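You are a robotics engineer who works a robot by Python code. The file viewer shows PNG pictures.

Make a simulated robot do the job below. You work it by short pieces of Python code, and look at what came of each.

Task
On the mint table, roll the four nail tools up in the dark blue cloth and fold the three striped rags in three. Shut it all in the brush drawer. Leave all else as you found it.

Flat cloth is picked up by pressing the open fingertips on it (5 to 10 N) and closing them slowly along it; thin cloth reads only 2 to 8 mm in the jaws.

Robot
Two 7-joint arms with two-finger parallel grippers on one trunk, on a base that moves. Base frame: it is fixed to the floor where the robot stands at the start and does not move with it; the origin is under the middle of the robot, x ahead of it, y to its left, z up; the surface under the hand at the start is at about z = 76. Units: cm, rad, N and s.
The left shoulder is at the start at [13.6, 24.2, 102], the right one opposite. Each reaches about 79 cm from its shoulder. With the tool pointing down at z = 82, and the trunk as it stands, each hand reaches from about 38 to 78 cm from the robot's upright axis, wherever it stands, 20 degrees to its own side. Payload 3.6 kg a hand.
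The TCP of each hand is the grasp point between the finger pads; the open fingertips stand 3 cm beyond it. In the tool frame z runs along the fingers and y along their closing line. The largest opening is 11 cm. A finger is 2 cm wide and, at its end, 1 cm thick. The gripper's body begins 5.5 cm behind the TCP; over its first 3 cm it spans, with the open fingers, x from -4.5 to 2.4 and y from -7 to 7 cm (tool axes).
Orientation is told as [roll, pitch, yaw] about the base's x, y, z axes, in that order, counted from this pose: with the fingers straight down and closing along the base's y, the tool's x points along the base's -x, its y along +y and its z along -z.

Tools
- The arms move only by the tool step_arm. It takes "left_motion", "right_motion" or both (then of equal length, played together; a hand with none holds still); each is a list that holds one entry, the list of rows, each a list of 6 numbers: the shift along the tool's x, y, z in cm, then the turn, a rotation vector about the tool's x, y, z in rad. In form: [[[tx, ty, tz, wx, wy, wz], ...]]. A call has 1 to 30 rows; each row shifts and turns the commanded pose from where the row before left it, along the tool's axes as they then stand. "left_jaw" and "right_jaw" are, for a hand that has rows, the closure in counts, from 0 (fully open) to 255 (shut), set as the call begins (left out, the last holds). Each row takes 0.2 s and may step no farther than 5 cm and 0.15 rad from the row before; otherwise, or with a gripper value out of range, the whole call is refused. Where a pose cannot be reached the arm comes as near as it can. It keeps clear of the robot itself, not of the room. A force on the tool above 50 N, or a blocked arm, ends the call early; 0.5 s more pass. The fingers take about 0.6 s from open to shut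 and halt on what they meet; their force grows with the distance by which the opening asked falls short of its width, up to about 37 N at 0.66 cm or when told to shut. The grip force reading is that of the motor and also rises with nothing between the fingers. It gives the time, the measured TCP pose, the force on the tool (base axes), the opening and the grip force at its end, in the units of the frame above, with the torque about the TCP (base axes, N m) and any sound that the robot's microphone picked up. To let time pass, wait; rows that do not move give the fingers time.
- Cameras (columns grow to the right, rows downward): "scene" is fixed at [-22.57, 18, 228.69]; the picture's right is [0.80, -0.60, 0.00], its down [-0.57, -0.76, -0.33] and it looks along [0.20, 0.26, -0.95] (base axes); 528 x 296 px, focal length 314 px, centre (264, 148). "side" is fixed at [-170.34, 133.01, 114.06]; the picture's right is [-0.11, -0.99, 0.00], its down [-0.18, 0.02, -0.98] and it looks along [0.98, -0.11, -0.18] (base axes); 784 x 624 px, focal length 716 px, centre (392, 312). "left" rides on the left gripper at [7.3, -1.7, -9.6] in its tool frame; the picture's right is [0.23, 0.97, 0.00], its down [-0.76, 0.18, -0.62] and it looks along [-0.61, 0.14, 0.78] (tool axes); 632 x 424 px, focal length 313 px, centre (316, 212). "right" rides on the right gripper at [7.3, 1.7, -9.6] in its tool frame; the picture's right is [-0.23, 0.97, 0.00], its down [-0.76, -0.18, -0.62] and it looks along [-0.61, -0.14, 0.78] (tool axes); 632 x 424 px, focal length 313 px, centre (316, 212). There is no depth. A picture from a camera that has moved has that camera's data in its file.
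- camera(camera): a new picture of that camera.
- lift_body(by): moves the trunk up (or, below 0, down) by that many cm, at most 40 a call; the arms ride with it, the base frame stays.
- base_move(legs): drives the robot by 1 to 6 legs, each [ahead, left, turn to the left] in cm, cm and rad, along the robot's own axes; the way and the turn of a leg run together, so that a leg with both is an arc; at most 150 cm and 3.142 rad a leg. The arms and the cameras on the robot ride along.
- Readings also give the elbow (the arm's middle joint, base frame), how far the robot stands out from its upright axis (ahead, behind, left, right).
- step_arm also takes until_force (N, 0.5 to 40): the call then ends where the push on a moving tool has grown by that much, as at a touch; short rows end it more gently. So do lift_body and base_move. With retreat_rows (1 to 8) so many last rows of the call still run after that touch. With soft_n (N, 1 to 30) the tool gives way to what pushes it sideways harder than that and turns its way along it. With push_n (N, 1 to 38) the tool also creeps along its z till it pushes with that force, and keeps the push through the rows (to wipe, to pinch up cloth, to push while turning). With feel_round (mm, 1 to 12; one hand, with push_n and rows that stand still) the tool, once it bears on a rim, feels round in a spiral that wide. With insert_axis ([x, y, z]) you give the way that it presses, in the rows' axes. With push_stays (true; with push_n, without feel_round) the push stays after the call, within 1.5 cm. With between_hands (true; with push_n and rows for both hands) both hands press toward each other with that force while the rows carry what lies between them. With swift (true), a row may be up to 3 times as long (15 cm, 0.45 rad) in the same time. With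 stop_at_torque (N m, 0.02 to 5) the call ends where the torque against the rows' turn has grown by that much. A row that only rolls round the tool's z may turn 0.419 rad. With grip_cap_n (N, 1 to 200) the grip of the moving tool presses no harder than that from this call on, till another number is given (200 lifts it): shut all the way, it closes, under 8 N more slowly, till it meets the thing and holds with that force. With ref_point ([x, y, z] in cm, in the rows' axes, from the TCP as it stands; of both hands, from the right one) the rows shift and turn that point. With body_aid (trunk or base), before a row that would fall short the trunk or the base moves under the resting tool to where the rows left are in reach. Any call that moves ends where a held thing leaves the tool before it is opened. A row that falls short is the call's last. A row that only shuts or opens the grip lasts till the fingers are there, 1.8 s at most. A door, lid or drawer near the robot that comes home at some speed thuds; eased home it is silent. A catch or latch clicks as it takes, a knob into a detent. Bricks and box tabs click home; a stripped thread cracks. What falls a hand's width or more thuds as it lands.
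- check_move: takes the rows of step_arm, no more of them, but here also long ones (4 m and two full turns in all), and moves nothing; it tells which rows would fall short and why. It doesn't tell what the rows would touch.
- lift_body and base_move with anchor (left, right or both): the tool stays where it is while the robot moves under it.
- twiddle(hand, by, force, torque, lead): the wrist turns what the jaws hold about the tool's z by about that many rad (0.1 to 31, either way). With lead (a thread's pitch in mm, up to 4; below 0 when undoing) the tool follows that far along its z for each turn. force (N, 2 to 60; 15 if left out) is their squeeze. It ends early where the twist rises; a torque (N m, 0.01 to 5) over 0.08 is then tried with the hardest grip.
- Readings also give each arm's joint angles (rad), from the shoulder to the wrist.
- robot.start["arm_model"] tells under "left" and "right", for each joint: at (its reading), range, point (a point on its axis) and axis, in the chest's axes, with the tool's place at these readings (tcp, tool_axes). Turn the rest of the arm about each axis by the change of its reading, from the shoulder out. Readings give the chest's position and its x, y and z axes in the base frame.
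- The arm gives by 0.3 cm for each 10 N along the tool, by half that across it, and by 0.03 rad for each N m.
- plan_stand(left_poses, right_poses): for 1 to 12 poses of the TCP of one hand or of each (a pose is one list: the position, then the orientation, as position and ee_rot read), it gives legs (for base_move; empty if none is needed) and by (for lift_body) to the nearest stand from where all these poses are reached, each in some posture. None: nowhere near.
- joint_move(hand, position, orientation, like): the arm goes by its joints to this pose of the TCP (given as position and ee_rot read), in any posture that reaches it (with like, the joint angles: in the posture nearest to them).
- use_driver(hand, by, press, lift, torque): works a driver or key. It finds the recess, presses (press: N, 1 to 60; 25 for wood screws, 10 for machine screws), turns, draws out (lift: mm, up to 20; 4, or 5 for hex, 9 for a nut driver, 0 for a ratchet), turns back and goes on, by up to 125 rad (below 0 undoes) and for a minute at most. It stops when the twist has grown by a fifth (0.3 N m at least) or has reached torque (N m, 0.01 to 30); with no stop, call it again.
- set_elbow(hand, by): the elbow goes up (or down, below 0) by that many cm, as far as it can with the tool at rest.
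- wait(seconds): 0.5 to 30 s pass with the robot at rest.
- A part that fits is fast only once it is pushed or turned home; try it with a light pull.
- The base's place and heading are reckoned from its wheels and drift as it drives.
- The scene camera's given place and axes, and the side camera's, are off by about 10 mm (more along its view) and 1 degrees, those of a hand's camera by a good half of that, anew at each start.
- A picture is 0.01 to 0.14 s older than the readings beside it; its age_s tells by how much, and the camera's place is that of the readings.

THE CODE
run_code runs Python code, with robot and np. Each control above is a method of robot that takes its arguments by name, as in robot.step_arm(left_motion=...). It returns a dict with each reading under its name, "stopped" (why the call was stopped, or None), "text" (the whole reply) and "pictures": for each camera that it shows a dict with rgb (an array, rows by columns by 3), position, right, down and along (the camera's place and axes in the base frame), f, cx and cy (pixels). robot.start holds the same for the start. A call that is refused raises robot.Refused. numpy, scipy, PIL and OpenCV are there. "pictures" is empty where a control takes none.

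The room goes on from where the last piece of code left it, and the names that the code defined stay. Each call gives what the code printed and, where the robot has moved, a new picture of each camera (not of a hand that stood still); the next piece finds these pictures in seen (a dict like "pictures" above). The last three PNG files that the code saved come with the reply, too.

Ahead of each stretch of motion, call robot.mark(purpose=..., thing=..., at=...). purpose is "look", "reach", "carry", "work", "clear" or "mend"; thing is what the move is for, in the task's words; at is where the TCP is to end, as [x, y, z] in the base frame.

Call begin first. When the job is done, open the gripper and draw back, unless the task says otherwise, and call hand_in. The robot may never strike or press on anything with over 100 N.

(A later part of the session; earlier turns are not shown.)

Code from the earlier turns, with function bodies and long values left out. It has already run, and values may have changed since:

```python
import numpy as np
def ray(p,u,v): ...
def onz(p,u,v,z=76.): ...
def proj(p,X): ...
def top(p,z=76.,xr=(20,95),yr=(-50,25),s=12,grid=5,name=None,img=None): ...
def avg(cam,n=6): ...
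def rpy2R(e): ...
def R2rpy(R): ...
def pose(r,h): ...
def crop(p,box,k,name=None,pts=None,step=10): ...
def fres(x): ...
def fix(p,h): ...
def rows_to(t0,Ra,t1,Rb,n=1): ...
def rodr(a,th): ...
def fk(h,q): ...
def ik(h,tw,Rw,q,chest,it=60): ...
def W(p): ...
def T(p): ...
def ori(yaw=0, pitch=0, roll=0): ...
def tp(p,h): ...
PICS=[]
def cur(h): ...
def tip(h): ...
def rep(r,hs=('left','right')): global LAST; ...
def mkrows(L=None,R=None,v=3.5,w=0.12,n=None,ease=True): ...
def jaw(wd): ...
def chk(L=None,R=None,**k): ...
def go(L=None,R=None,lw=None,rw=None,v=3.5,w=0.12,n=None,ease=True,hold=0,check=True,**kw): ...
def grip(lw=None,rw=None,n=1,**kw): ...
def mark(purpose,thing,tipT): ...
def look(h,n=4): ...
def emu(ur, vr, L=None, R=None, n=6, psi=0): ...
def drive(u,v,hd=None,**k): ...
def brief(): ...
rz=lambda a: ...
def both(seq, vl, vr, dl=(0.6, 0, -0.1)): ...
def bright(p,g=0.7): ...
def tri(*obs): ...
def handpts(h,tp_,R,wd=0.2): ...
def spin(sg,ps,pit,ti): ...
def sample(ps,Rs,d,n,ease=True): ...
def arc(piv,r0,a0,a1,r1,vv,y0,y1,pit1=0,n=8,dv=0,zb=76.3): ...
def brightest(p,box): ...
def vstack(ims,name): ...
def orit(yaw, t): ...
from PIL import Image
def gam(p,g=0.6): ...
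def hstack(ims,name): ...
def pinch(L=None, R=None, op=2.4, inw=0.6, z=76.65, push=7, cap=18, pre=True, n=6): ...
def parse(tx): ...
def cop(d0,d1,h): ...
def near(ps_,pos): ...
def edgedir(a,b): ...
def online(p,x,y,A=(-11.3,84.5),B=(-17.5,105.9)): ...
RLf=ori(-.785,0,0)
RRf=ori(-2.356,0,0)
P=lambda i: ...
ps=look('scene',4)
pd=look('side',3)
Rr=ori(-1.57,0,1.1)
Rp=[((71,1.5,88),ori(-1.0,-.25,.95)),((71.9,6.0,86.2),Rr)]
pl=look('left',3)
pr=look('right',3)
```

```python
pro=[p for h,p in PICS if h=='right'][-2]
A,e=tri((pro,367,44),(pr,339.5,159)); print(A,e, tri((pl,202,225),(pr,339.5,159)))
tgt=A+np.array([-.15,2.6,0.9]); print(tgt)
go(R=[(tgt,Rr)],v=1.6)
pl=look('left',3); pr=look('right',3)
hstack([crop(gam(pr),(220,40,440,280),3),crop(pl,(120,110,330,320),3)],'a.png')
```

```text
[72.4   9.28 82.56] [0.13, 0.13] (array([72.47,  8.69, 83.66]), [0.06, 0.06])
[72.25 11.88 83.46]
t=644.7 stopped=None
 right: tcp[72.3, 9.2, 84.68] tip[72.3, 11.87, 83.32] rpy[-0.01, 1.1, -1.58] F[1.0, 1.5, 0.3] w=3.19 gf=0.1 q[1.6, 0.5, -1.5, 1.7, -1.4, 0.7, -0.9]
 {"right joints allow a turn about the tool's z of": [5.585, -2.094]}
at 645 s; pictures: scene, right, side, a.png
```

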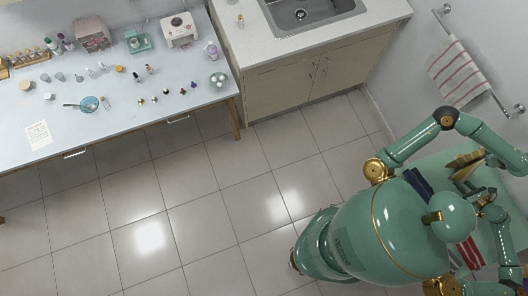

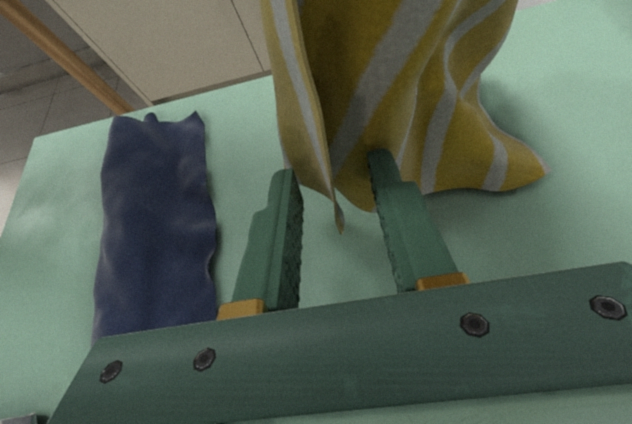

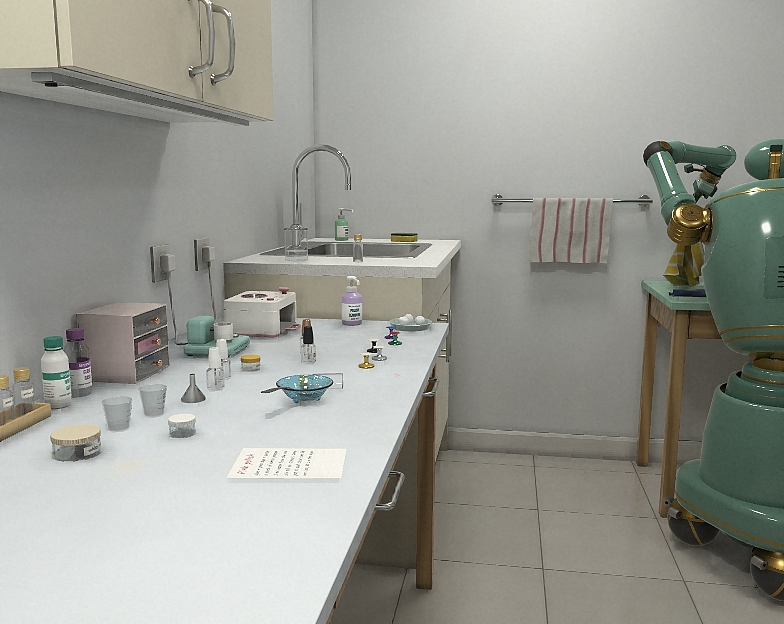

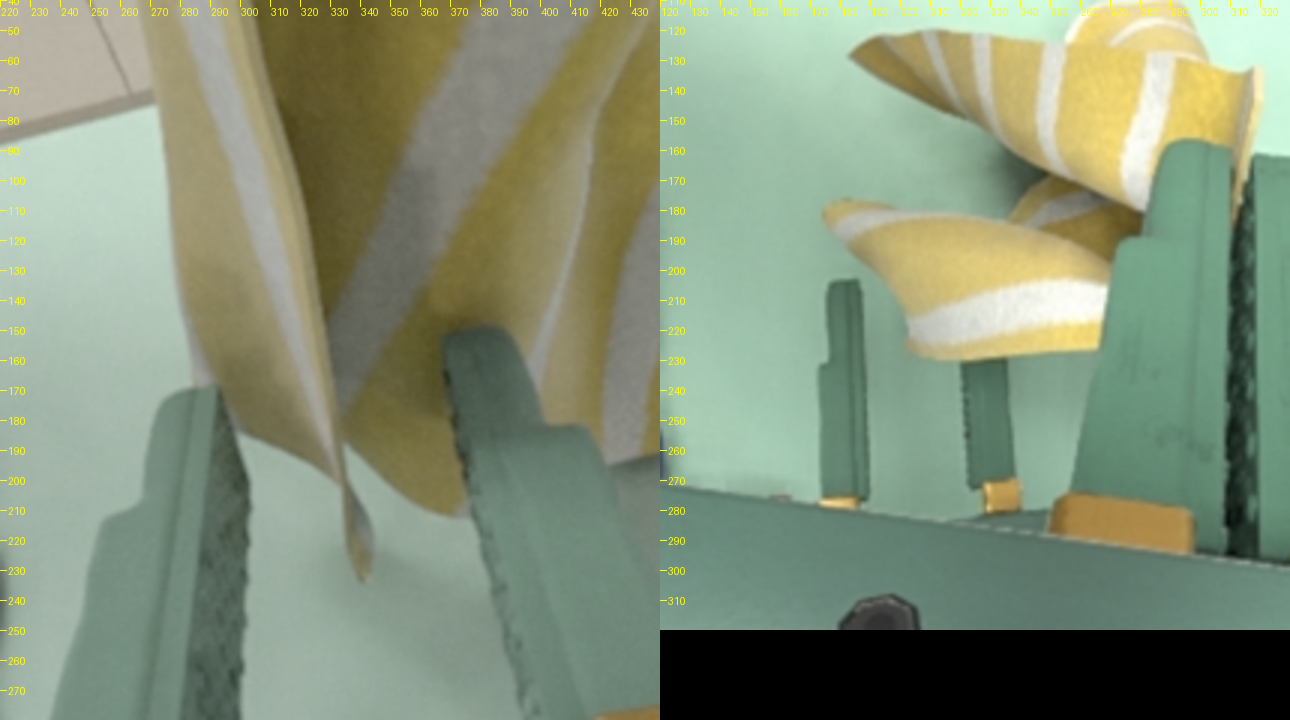

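```python
grip(rw=0,n=1,grip_cap_n=18)
r=robot.wait(seconds=0.5); rep(r,['right'])
assert r['right_grip_width']>0.08
Lp=[((77,21,104),ori(-1.57,-.35,.3)),((79,25,102),ori(-1.57,-.35,0))]
Rp=[((74,6.5,90),ori(-1.57,-.1,.8)),((78.6,4.3,102),ori(-1.57,-.35,.15))]
mark('work','yellow striped rag',Rp[-1][0])
go(L=Lp,R=Rp,v=3)
robot.wait(seconds=0.6)
pl=look('left',3); pr=look('right',3); ps=look('scene',3)
hstack([Image.fromarray(pl['rgb']),Image.fromarray(gam(pr)['rgb'])],'a.png')
crop(ps,(420,120,528,230),6,'c.png')
```

```text
t=646.8 stopped=None
 right: tcp[72.31, 9.2, 84.73] tip[72.3, 11.87, 83.36] rpy[-0.01, 1.1, -1.58] F[0.8, 1.6, 0.4] w=0.19 gf=19.0 q[1.6, 0.5, -1.5, 1.7, -1.4, 0.7, -0.9]
 {'left_mean force': [-0.69, 0.53, -0.15], 'right_mean force': [1.23, 1.48, 0.4], "right joints allow a turn about the tool's z of": [5.585, -2.094]}
t=647.3 stopped=None
 right: tcp[72.3, 9.21, 84.73] tip[72.3, 11.88, 83.36] rpy[-0.01, 1.1, -1.58] F[0.8, 1.9, 0.3] w=0.19 gf=18.0 q[1.6, 0.5, -1.5, 1.7, -1.4, 0.7, -0.9]
 {'left_mean force': [-0.64, 0.52, -0.12], 'right_mean force': [1.27, 1.48, 0.35]}
t=649.8 stopped=None
 left: tcp[78.12, 25.04, 104.82] tip[79.15, 25.05, 102.0] rpy[0.35, 0.0, -1.57] F[-0.4, 0.1, 0.3] w=0.19 gf=18.8 q[2.5, 0.7, -1.8, 1.6, 2.4, -1.9, -0.1]
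 right: tcp[77.48, 3.77, 104.82] tip[78.51, 4.2, 102.04] rpy[0.35, 0.15, -1.58] F[0.6, 0.4, 0.2] w=0.19 gf=18.4 q[2.5, 0.2, -1.8, 1.4, -1.7, 1.6, -0.8]
 {"left joints allow a turn about the tool's z of": [3.491, -3.491], "right joints allow a turn about the tool's z of": [3.84, -2.094]}
at 651 s; pictures: scene, right, left, side, a.png, c.png
```

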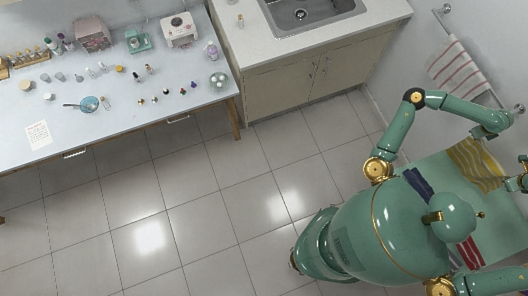

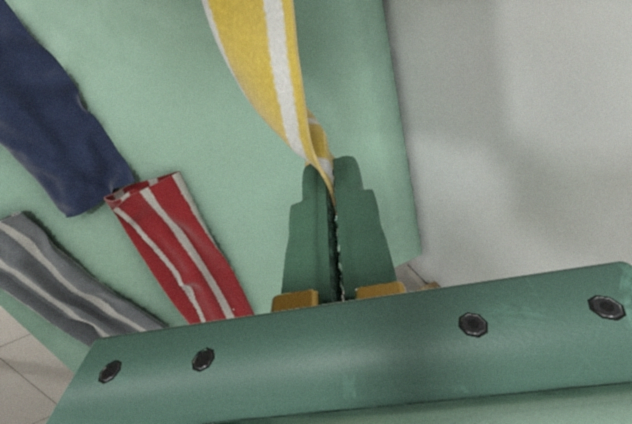

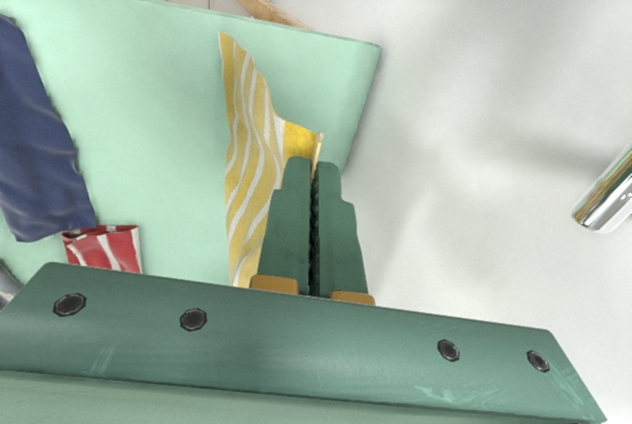

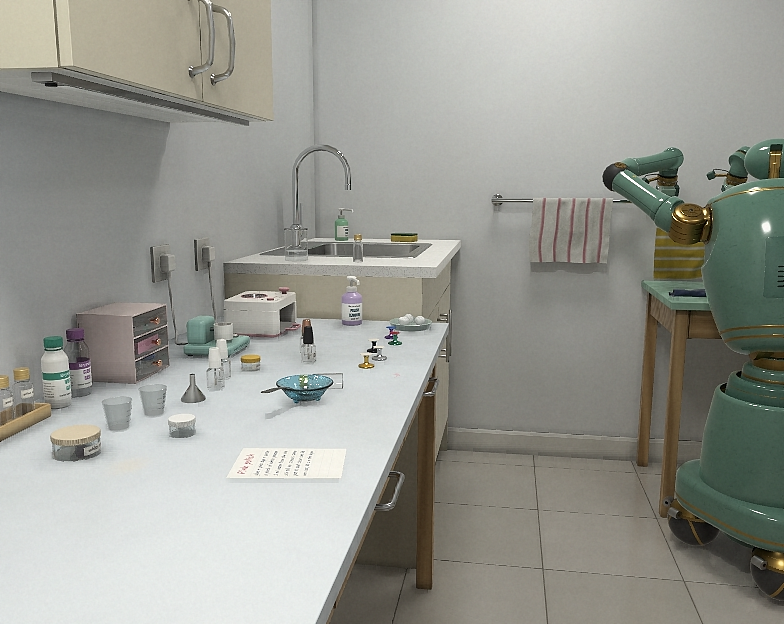

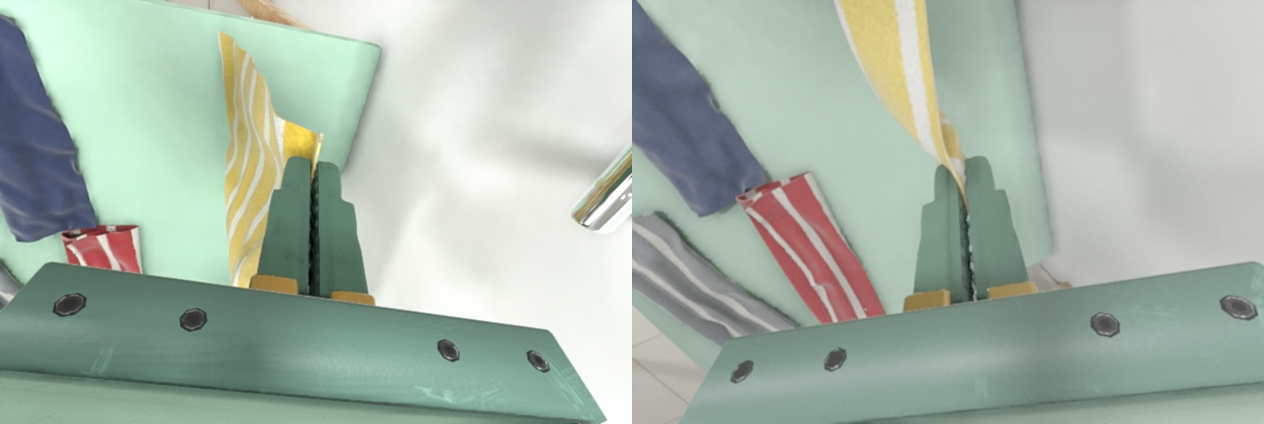

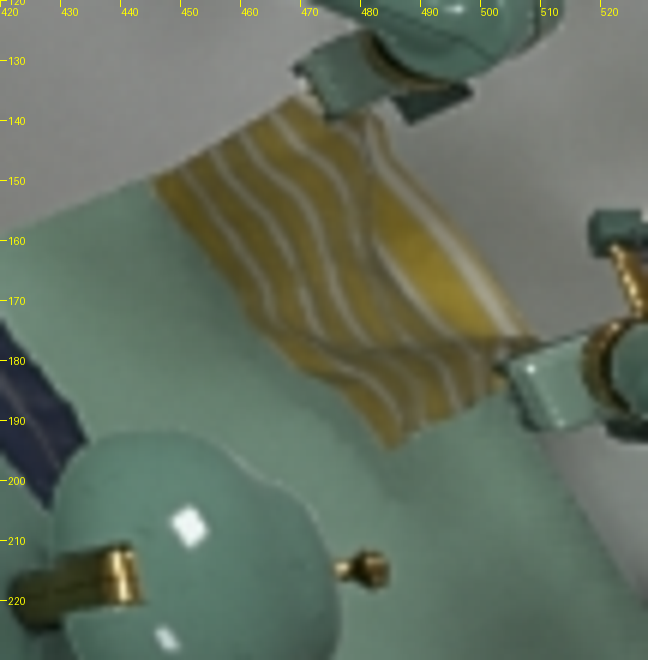

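```python
go(L=[((84,25.1,100.5),ori(-1.57,-.5,0))],R=[((83.6,3.9,100.5),ori(-1.57,-.5,.1))],v=3)
go(R=[((83.6,1.2,100.5),ori(-1.57,-.5,.1))],n=7,ease=False,until_force=1.3)
pl=look('left',3); pr=look('right',3); ps=look('scene',3)
hstack([Image.fromarray(pl['rgb']),Image.fromarray(gam(pr)['rgb'])],'a.png')
crop(ps,(420,110,528,220),6,'c.png')
```

```text
t=652.0 stopped=None
 left: tcp[82.48, 25.05, 103.16] tip[83.93, 25.04, 100.53] rpy[0.5, -0.0, -1.57] F[-0.4, -0.1, 0.1] w=0.19 gf=19.1 q[2.4, 0.7, -1.7, 1.6, 2.1, -1.7, -0.2]
 right: tcp[82.14, 3.69, 103.12] tip[83.57, 3.97, 100.5] rpy[0.5, 0.1, -1.56] F[0.8, 0.2, 0.6] w=0.19 gf=19.0 q[2.5, 0.1, -1.9, 1.3, -1.8, 1.5, -0.8]
 {"left joints allow a turn about the tool's z of": [3.316, -3.491], "right joints allow a turn about the tool's z of": [3.84, -2.094]}
t=654.2 stopped=stopped in row 6 (right hand): the force on the tool changed by as much as was asked; the commanded pose now lies on the row's line, as far along as the tool got
 right: tcp[82.21, 2.19, 103.13] tip[83.64, 2.45, 100.51] rpy[0.5, 0.1, -1.57] F[1.0, 1.0, 0.3] w=0.19 gf=19.1 q[2.5, 0.2, -1.9, 1.3, -1.8, 1.5, -0.8]
 {"right joints allow a turn about the tool's z of": [4.189, -2.094], 'stopped in row 6 (right hand)': "the force on the tool changed by as much as was asked; the commanded pose now lies on the row's line, as far along as the tool got"}
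at 656 s; pictures: scene, right, left, side, a.png, c.png
```

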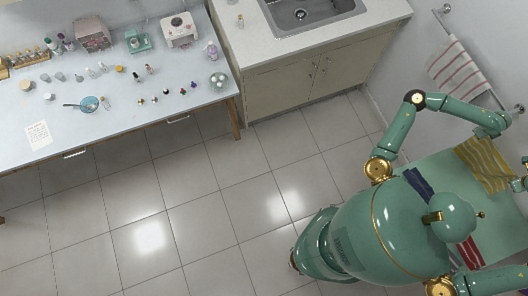

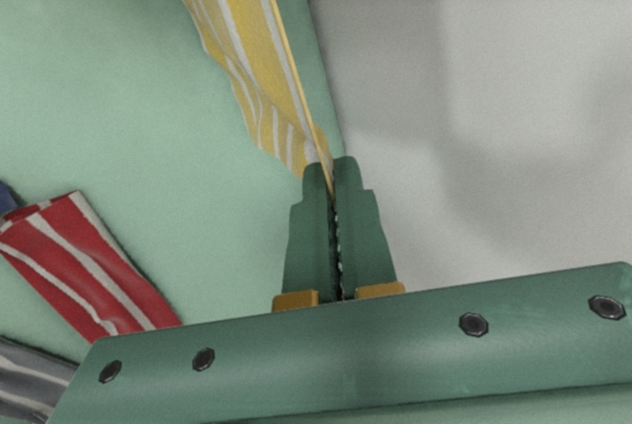

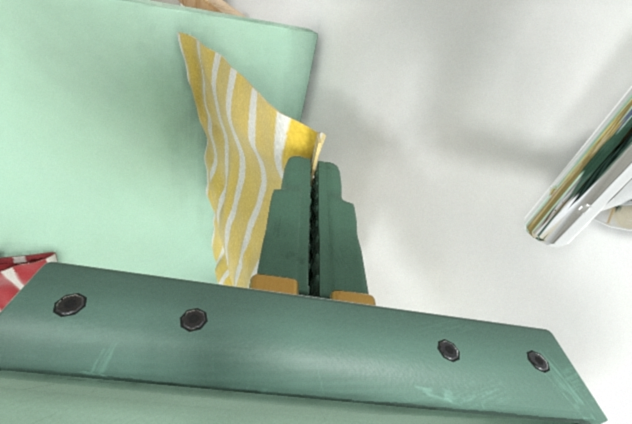

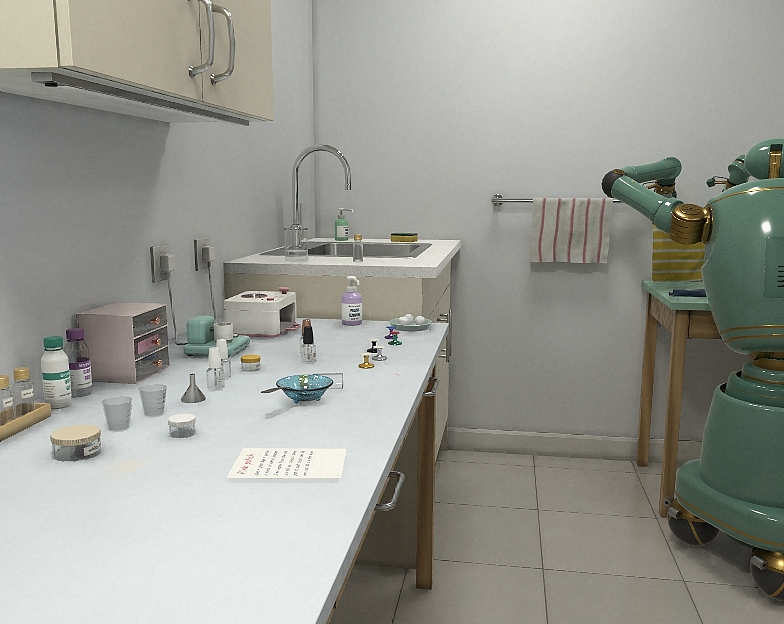

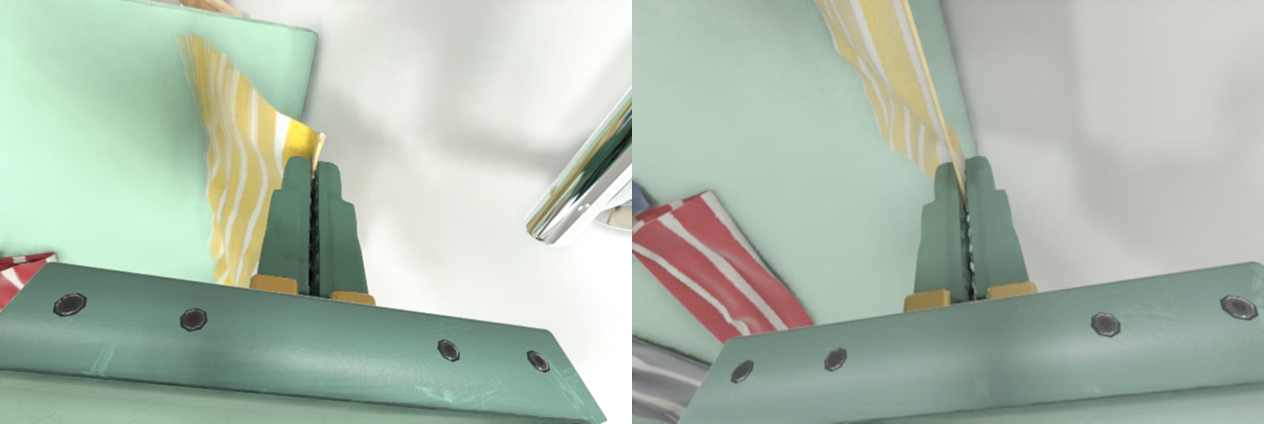

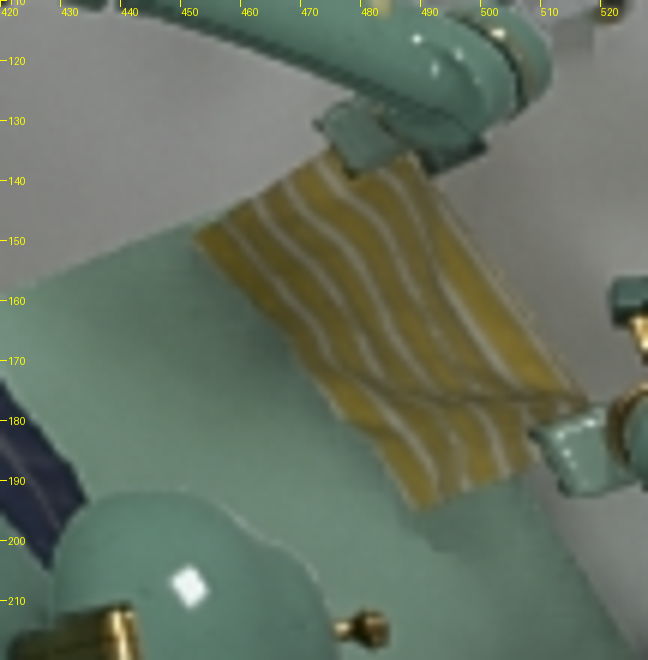

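```python
vL,vR=24.7,2.3
Lp=[((85.3,vL,98.6),ori(-1.57,-.55,0)),((78.2,vL,96.4),ori(-1.57,-.4,0)),((73.4,vL,90.6),ori(-1.57,-.25,0))]
Rp=[((84.9,vR,98.6),ori(-1.57,-.55,.1)),((77.8,vR,96.4),ori(-1.57,-.4,.1)),((73,vR,90.6),ori(-1.57,-.25,.1))]
mark('work','yellow striped rag',Rp[-1][0])
go(L=Lp,R=Rp,v=2.2)
pl=look('left',3); pr=look('right',3); ps=look('scene',3)
hstack([Image.fromarray(pl['rgb']),Image.fromarray(gam(pr)['rgb'])],'a.png')
hstack([top(p,76.4,(60,92),(-6,32),s=15) for p in (pl,gam(pr))],'b.png')
crop(ps,(420,110,528,220),6,'c.png')
```

```text
t=658.2 stopped=None
 left: tcp[72.59, 24.74, 93.52] tip[73.34, 24.74, 90.62] rpy[0.25, 0.0, -1.57] F[0.1, -0.2, 0.4] w=0.19 gf=18.5 q[2.4, 0.9, -1.8, 2.0, 2.2, -1.7, 0.1]
 right: tcp[72.28, 2.09, 93.44] tip[73.05, 2.36, 90.55] rpy[0.26, 0.1, -1.57] F[0.4, 0.3, 0.5] w=0.19 gf=18.2 q[2.4, 0.3, -1.9, 1.7, -1.8, 1.4, -0.6]
 {"left joints allow a turn about the tool's z of": [3.665, -3.316], "right joints allow a turn about the tool's z of": [3.665, -2.443]}
at 659 s; pictures: scene, right, left, side, a.png, b.png, c.png
```

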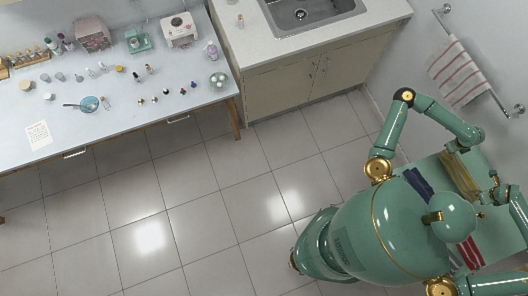

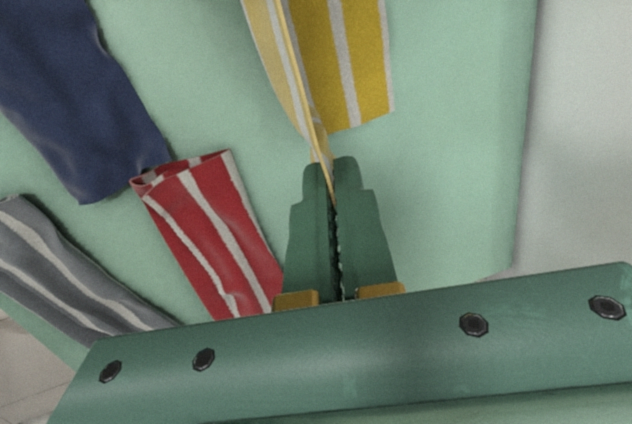

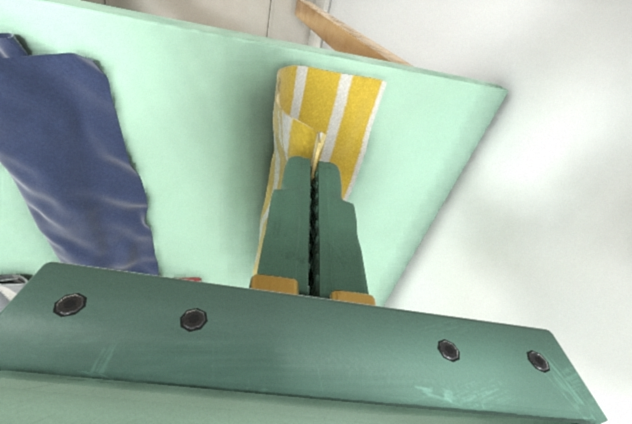

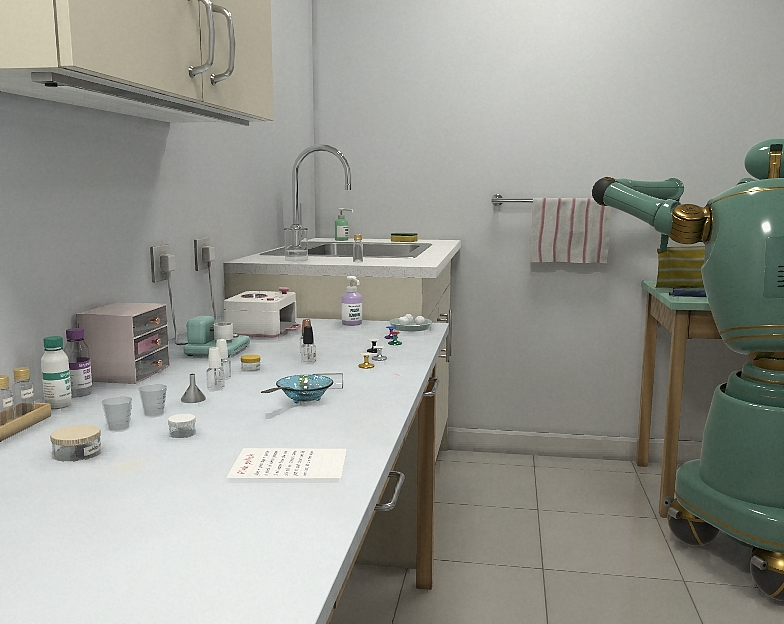

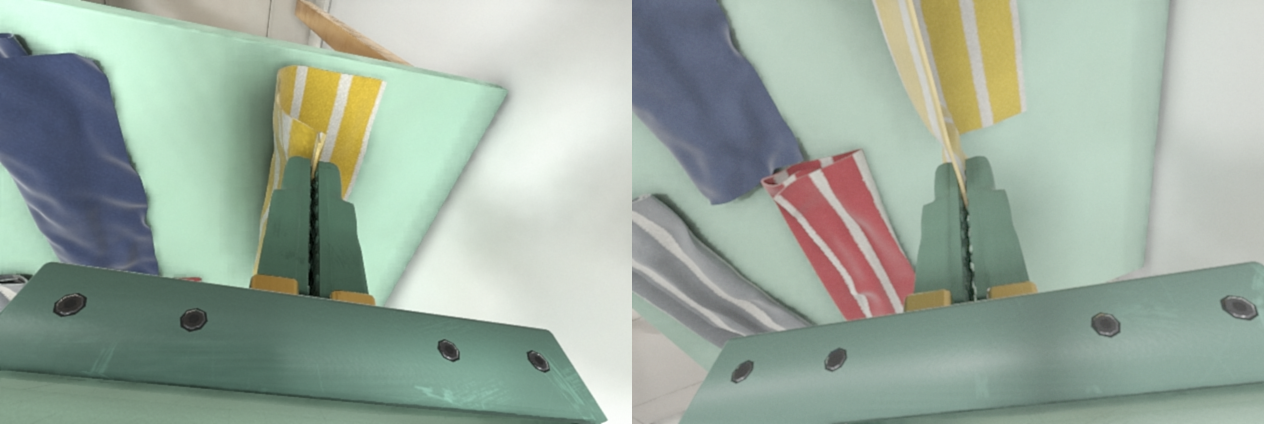

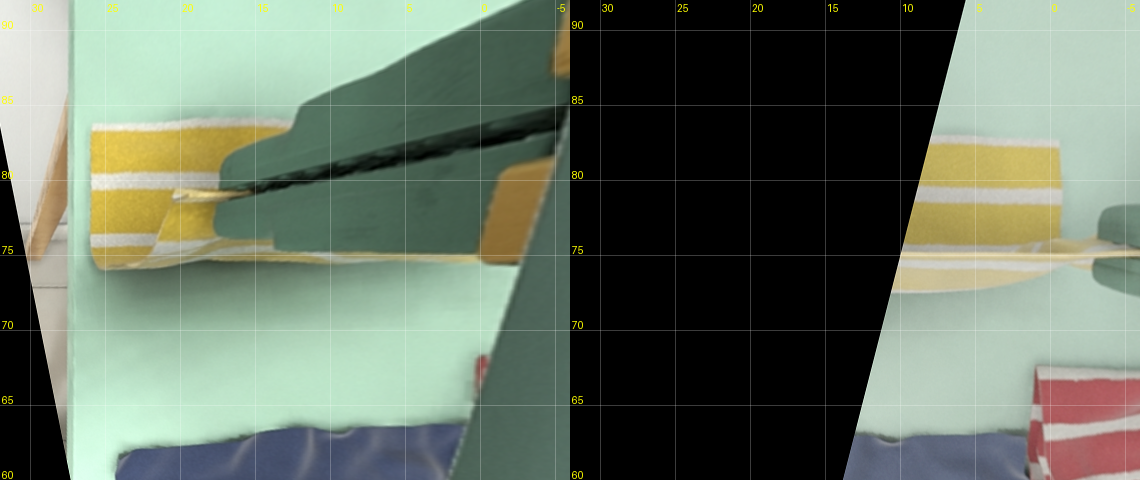

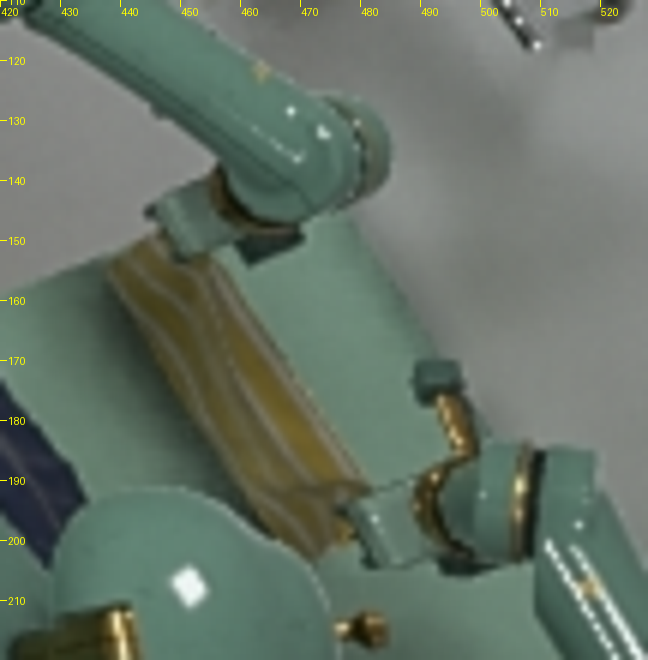

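```python
vL,vR=24.5,2.1
Lp=[((68.2,vL,87.4),ori(-1.57,-.2,0)),((65.3,vL,84.2),ori(-1.57,-.05,0)),((68.3,vL,82),ori(-1.57,.3,0)),((71.7,vL,77.9),ori(-1.57,.6,0))]
Rp=[((68.2,vR,87.2),ori(-1.57,-.2,.1)),((65.3,vR,83.9),ori(-1.57,-.05,.1)),((67.9,vR,81.7),ori(-1.57,.3,.1)),((70.9,vR,77.9),ori(-1.57,.6,.1))]
mark('work','yellow striped rag',Rp[-1][0])
go(L=Lp,R=Rp,v=2.2)
pl=look('left',3); pr=look('right',3); ps=look('scene',3)
hstack([Image.fromarray(pl['rgb']),Image.fromarray(gam(pr)['rgb'])],'a.png')
hstack([top(p,76.5,(60,86),vr,s=22,grid=2) for p,vr in ((pl,(6,30)),(gam(pr),(-6,18)))],'b.png')
crop(ps,(420,110,528,220),6,'c.png')
```

```text
Traceback (most recent call last):
  File "code214", line 5, in <module>
    go(L=Lp,R=Rp,v=2.2)
    ~~^^^^^^^^^^^^^^^^^
  File "code6", line 64, in go
    if 'short' in tx: raise RuntimeError(tx)
                      ^^^^^^^^^^^^^^^^^^^^^^
RuntimeError: left hand would fall short: row 12 (row 12: joint 5 at its end (1 is at the shoulder); short by 0.6 cm and 0.035 rad; another posture of the arm reaches the last pose; with body_aid the robot looks for a place from which the rows are in reach)
at 659 s; pictures: scene, side
```

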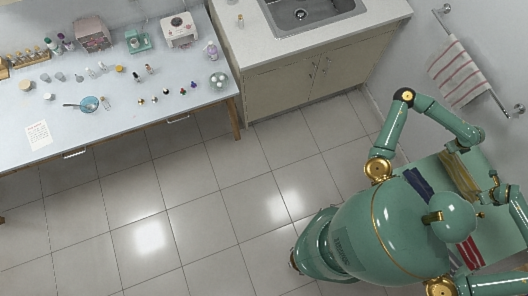

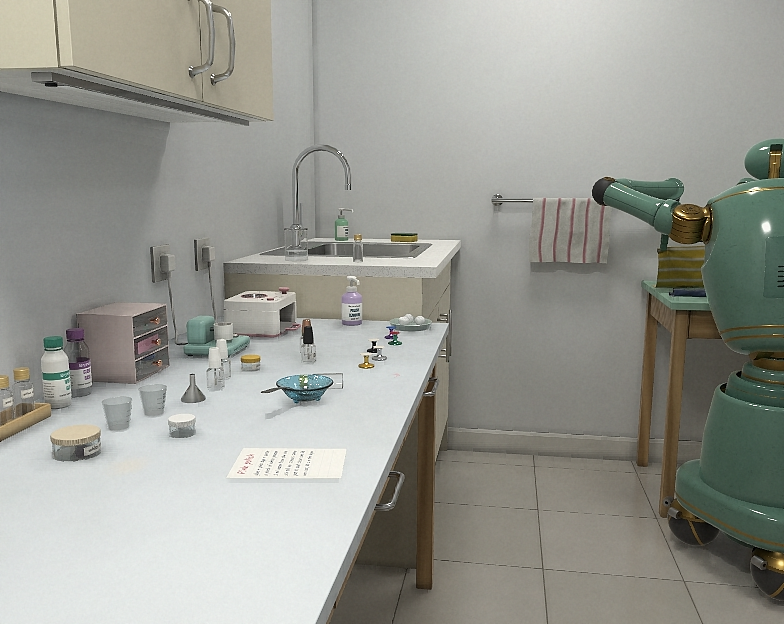

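```python
Lp[2]=((68.3,vL,82),ori(-1.57,.22,0)); Lp[3]=((71.7,vL,77.9),ori(-1.57,.45,0))
go(L=Lp,R=Rp,v=2.2)
pl=look('left',3); pr=look('right',3); ps=look('scene',3)
hstack([Image.fromarray(pl['rgb']),Image.fromarray(gam(pr)['rgb'])],'a.png')
hstack([top(p,76.5,(60,86),vr,s=22,grid=2) for p,vr in ((pl,(6,30)),(gam(pr),(-6,18)))],'b.png')
crop(ps,(420,110,528,220),6,'c.png')
```

```text
t=661.5 stopped=None
 left: tcp[73.02, 24.43, 80.66] tip[71.72, 24.41, 77.96] rpy[-0.45, -0.01, -1.57] F[0.1, 0.8, 0.3] w=0.19 gf=19.0 q[2.1, 0.6, -2.0, 1.4, 2.7, -2.0, -0.2]
 right: tcp[72.61, 1.83, 80.39] tip[70.91, 2.09, 77.93] rpy[-0.6, 0.1, -1.57] F[-0.7, 0.7, -0.4] w=0.19 gf=18.9 q[2.0, -0.0, -2.0, 0.9, -1.4, 2.0, -1.5]
 {"left joints allow a turn about the tool's z of": [3.491, -3.316], "right joints allow a turn about the tool's z of": [4.538, -1.396]}
at 662 s; pictures: scene, right, left, side, a.png, b.png, c.png
```

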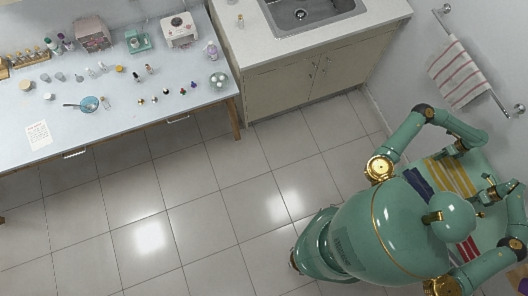

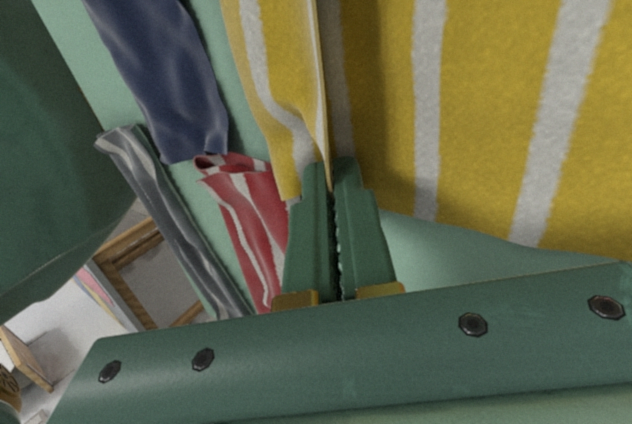

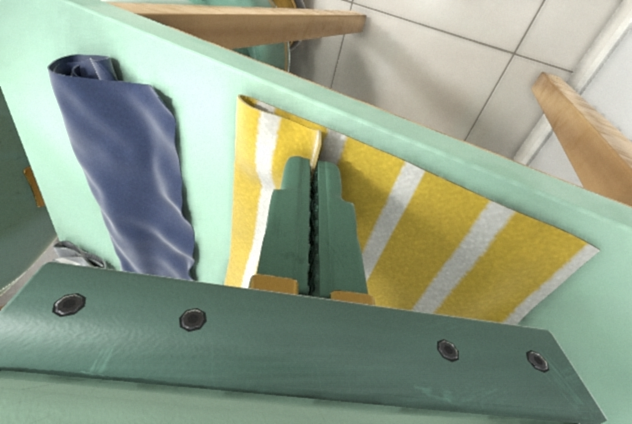

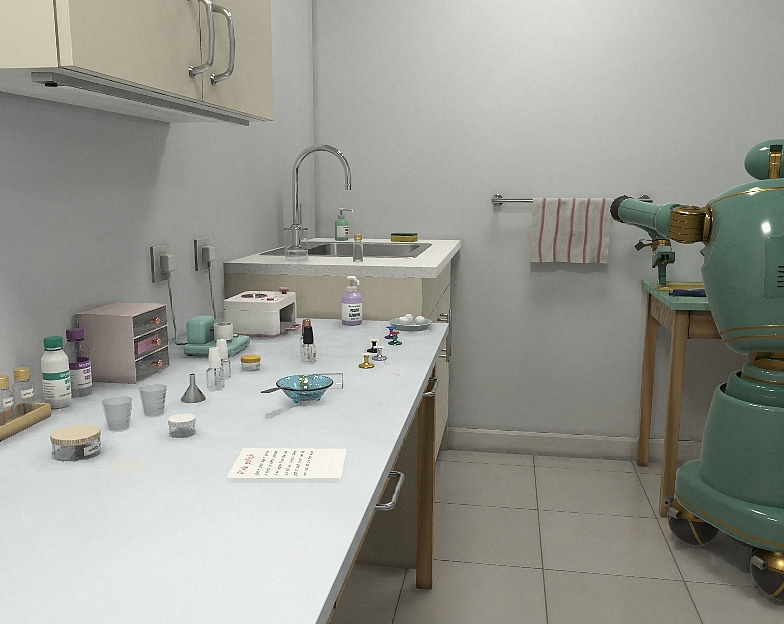

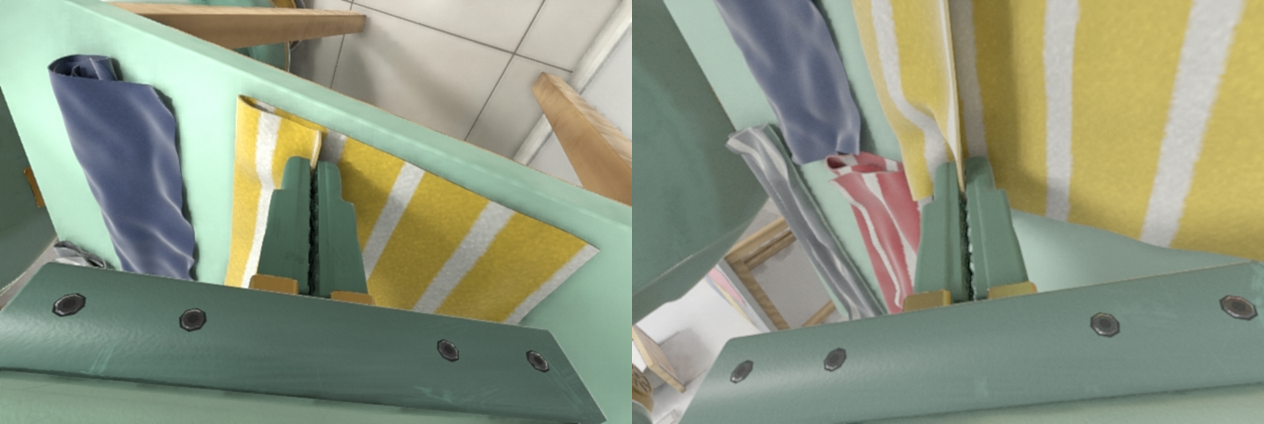

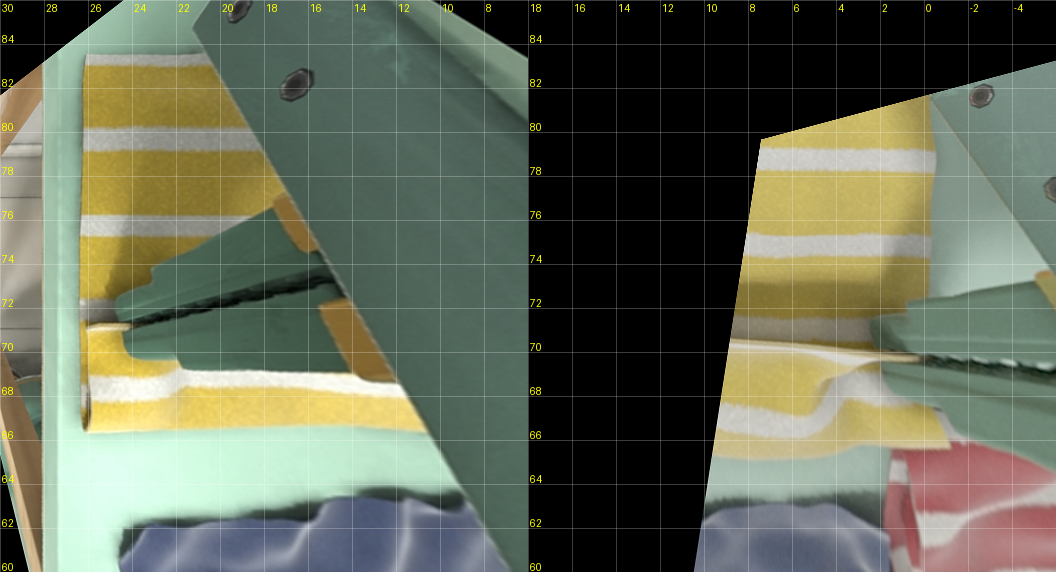

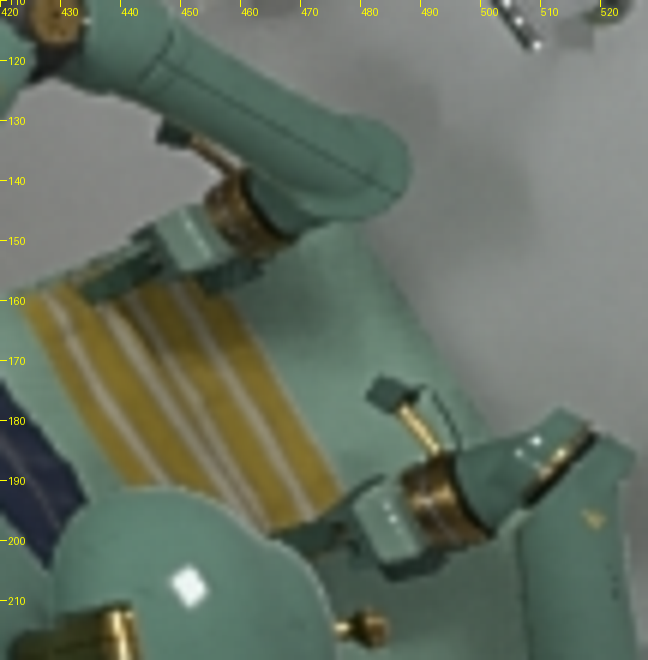

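```python
go(L=[((73.3,vL,77.8),ori(-1.57,.45,0))],R=[((72.5,vR,77.8),ori(-1.57,.55,.1))],n=2,ease=False)
mark('clear','yellow striped rag',(77,2,79))
go(L=[((74.0,vL,77.9),ori(-1.57,.42,0))],R=[((73.2,vR,77.9),ori(-1.57,.5,.1))],lw=2,rw=2,n=3,ease=False,grip_cap_n=200)
mark('reach','yellow striped rag',(80.4,1.9,81))
go(L=[((77.2,vL,78.2),ori(-1.5,.25,0)),((79.5,24.2,80.5),ori(-1.15,.1,0)),((81.2,24,81.5),RLf)],R=[((76.4,vR,78.2),ori(-1.65,.3,.05)),((78.7,2,80.5),ori(-2,.1,0)),((80.4,1.8,81.5),RRf)],lw=3.6,rw=3.6,v=2.2)
pl=look('left',3); pr=look('right',3); ps=look('scene',3)
hstack([Image.fromarray(pl['rgb']),Image.fromarray(gam(pr)['rgb'])],'a.png')
hstack([top(p,76.5,(62,88),vr,s=22,grid=2) for p,vr in ((pl,(6,30)),(gam(pr),(-6,18)))],'b.png')
crop(ps,(410,110,528,220),6,'c.png')
```

```text
t=662.4 stopped=None
 left: tcp[74.57, 24.53, 80.37] tip[73.25, 24.54, 77.67] rpy[-0.45, 0.0, -1.57] F[0.9, 0.6, 0.2] w=0.19 gf=18.3 q[2.1, 0.5, -2.0, 1.3, 2.8, -2.0, -0.2]
 right: tcp[74.04, 1.92, 80.28] tip[72.47, 2.15, 77.74] rpy[-0.55, 0.09, -1.57] F[-0.2, 0.9, -0.4] w=0.19 gf=18.8 q[2.0, -0.0, -2.0, 0.8, -1.4, 2.0, -1.5]
 {"left joints allow a turn about the tool's z of": [3.491, -3.316], "right joints allow a turn about the tool's z of": [4.538, -1.396]}
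t=663.5 stopped=None
 left: tcp[75.24, 24.47, 80.72] tip[74.02, 24.46, 77.98] rpy[-0.42, -0.0, -1.57] F[0.4, 0.2, 0.5] w=2.01 gf=0.1 q[2.1, 0.5, -2.0, 1.3, 2.7, -2.0, -0.2]
 right: tcp[74.68, 1.73, 80.57] tip[73.24, 2.01, 77.96] rpy[-0.5, 0.1, -1.58] F[-0.4, 0.6, -0.4] w=2.01 gf=0.1 q[2.0, -0.0, -2.0, 0.9, -1.4, 2.0, -1.5]
 {"left joints allow a turn about the tool's z of": [3.491, -3.491], "right joints allow a turn about the tool's z of": [4.538, -1.396]}
t=666.0 stopped=None
 left: tcp[81.22, 23.96, 84.46] tip[81.22, 23.97, 81.46] rpy[0.0, 0.0, -0.79] F[0.3, -0.0, 0.2] w=3.6 gf=0.1 q[2.2, 0.5, -2.1, 1.4, 2.4, -1.6, 0.4]
 right: tcp[80.36, 1.82, 84.48] tip[80.37, 1.83, 81.48] rpy[0.0, 0.01, -2.35] F[0.1, 0.2, -0.5] w=3.6 gf=0.0 q[2.2, 0.0, -2.0, 1.1, -1.6, 1.6, -0.3]
 {"left joints allow a turn about the tool's z of": [4.014, -2.793], "right joints allow a turn about the tool's z of": [3.316, -2.618]}
at 666 s; pictures: scene, right, left, side, a.png, b.png, c.png
```

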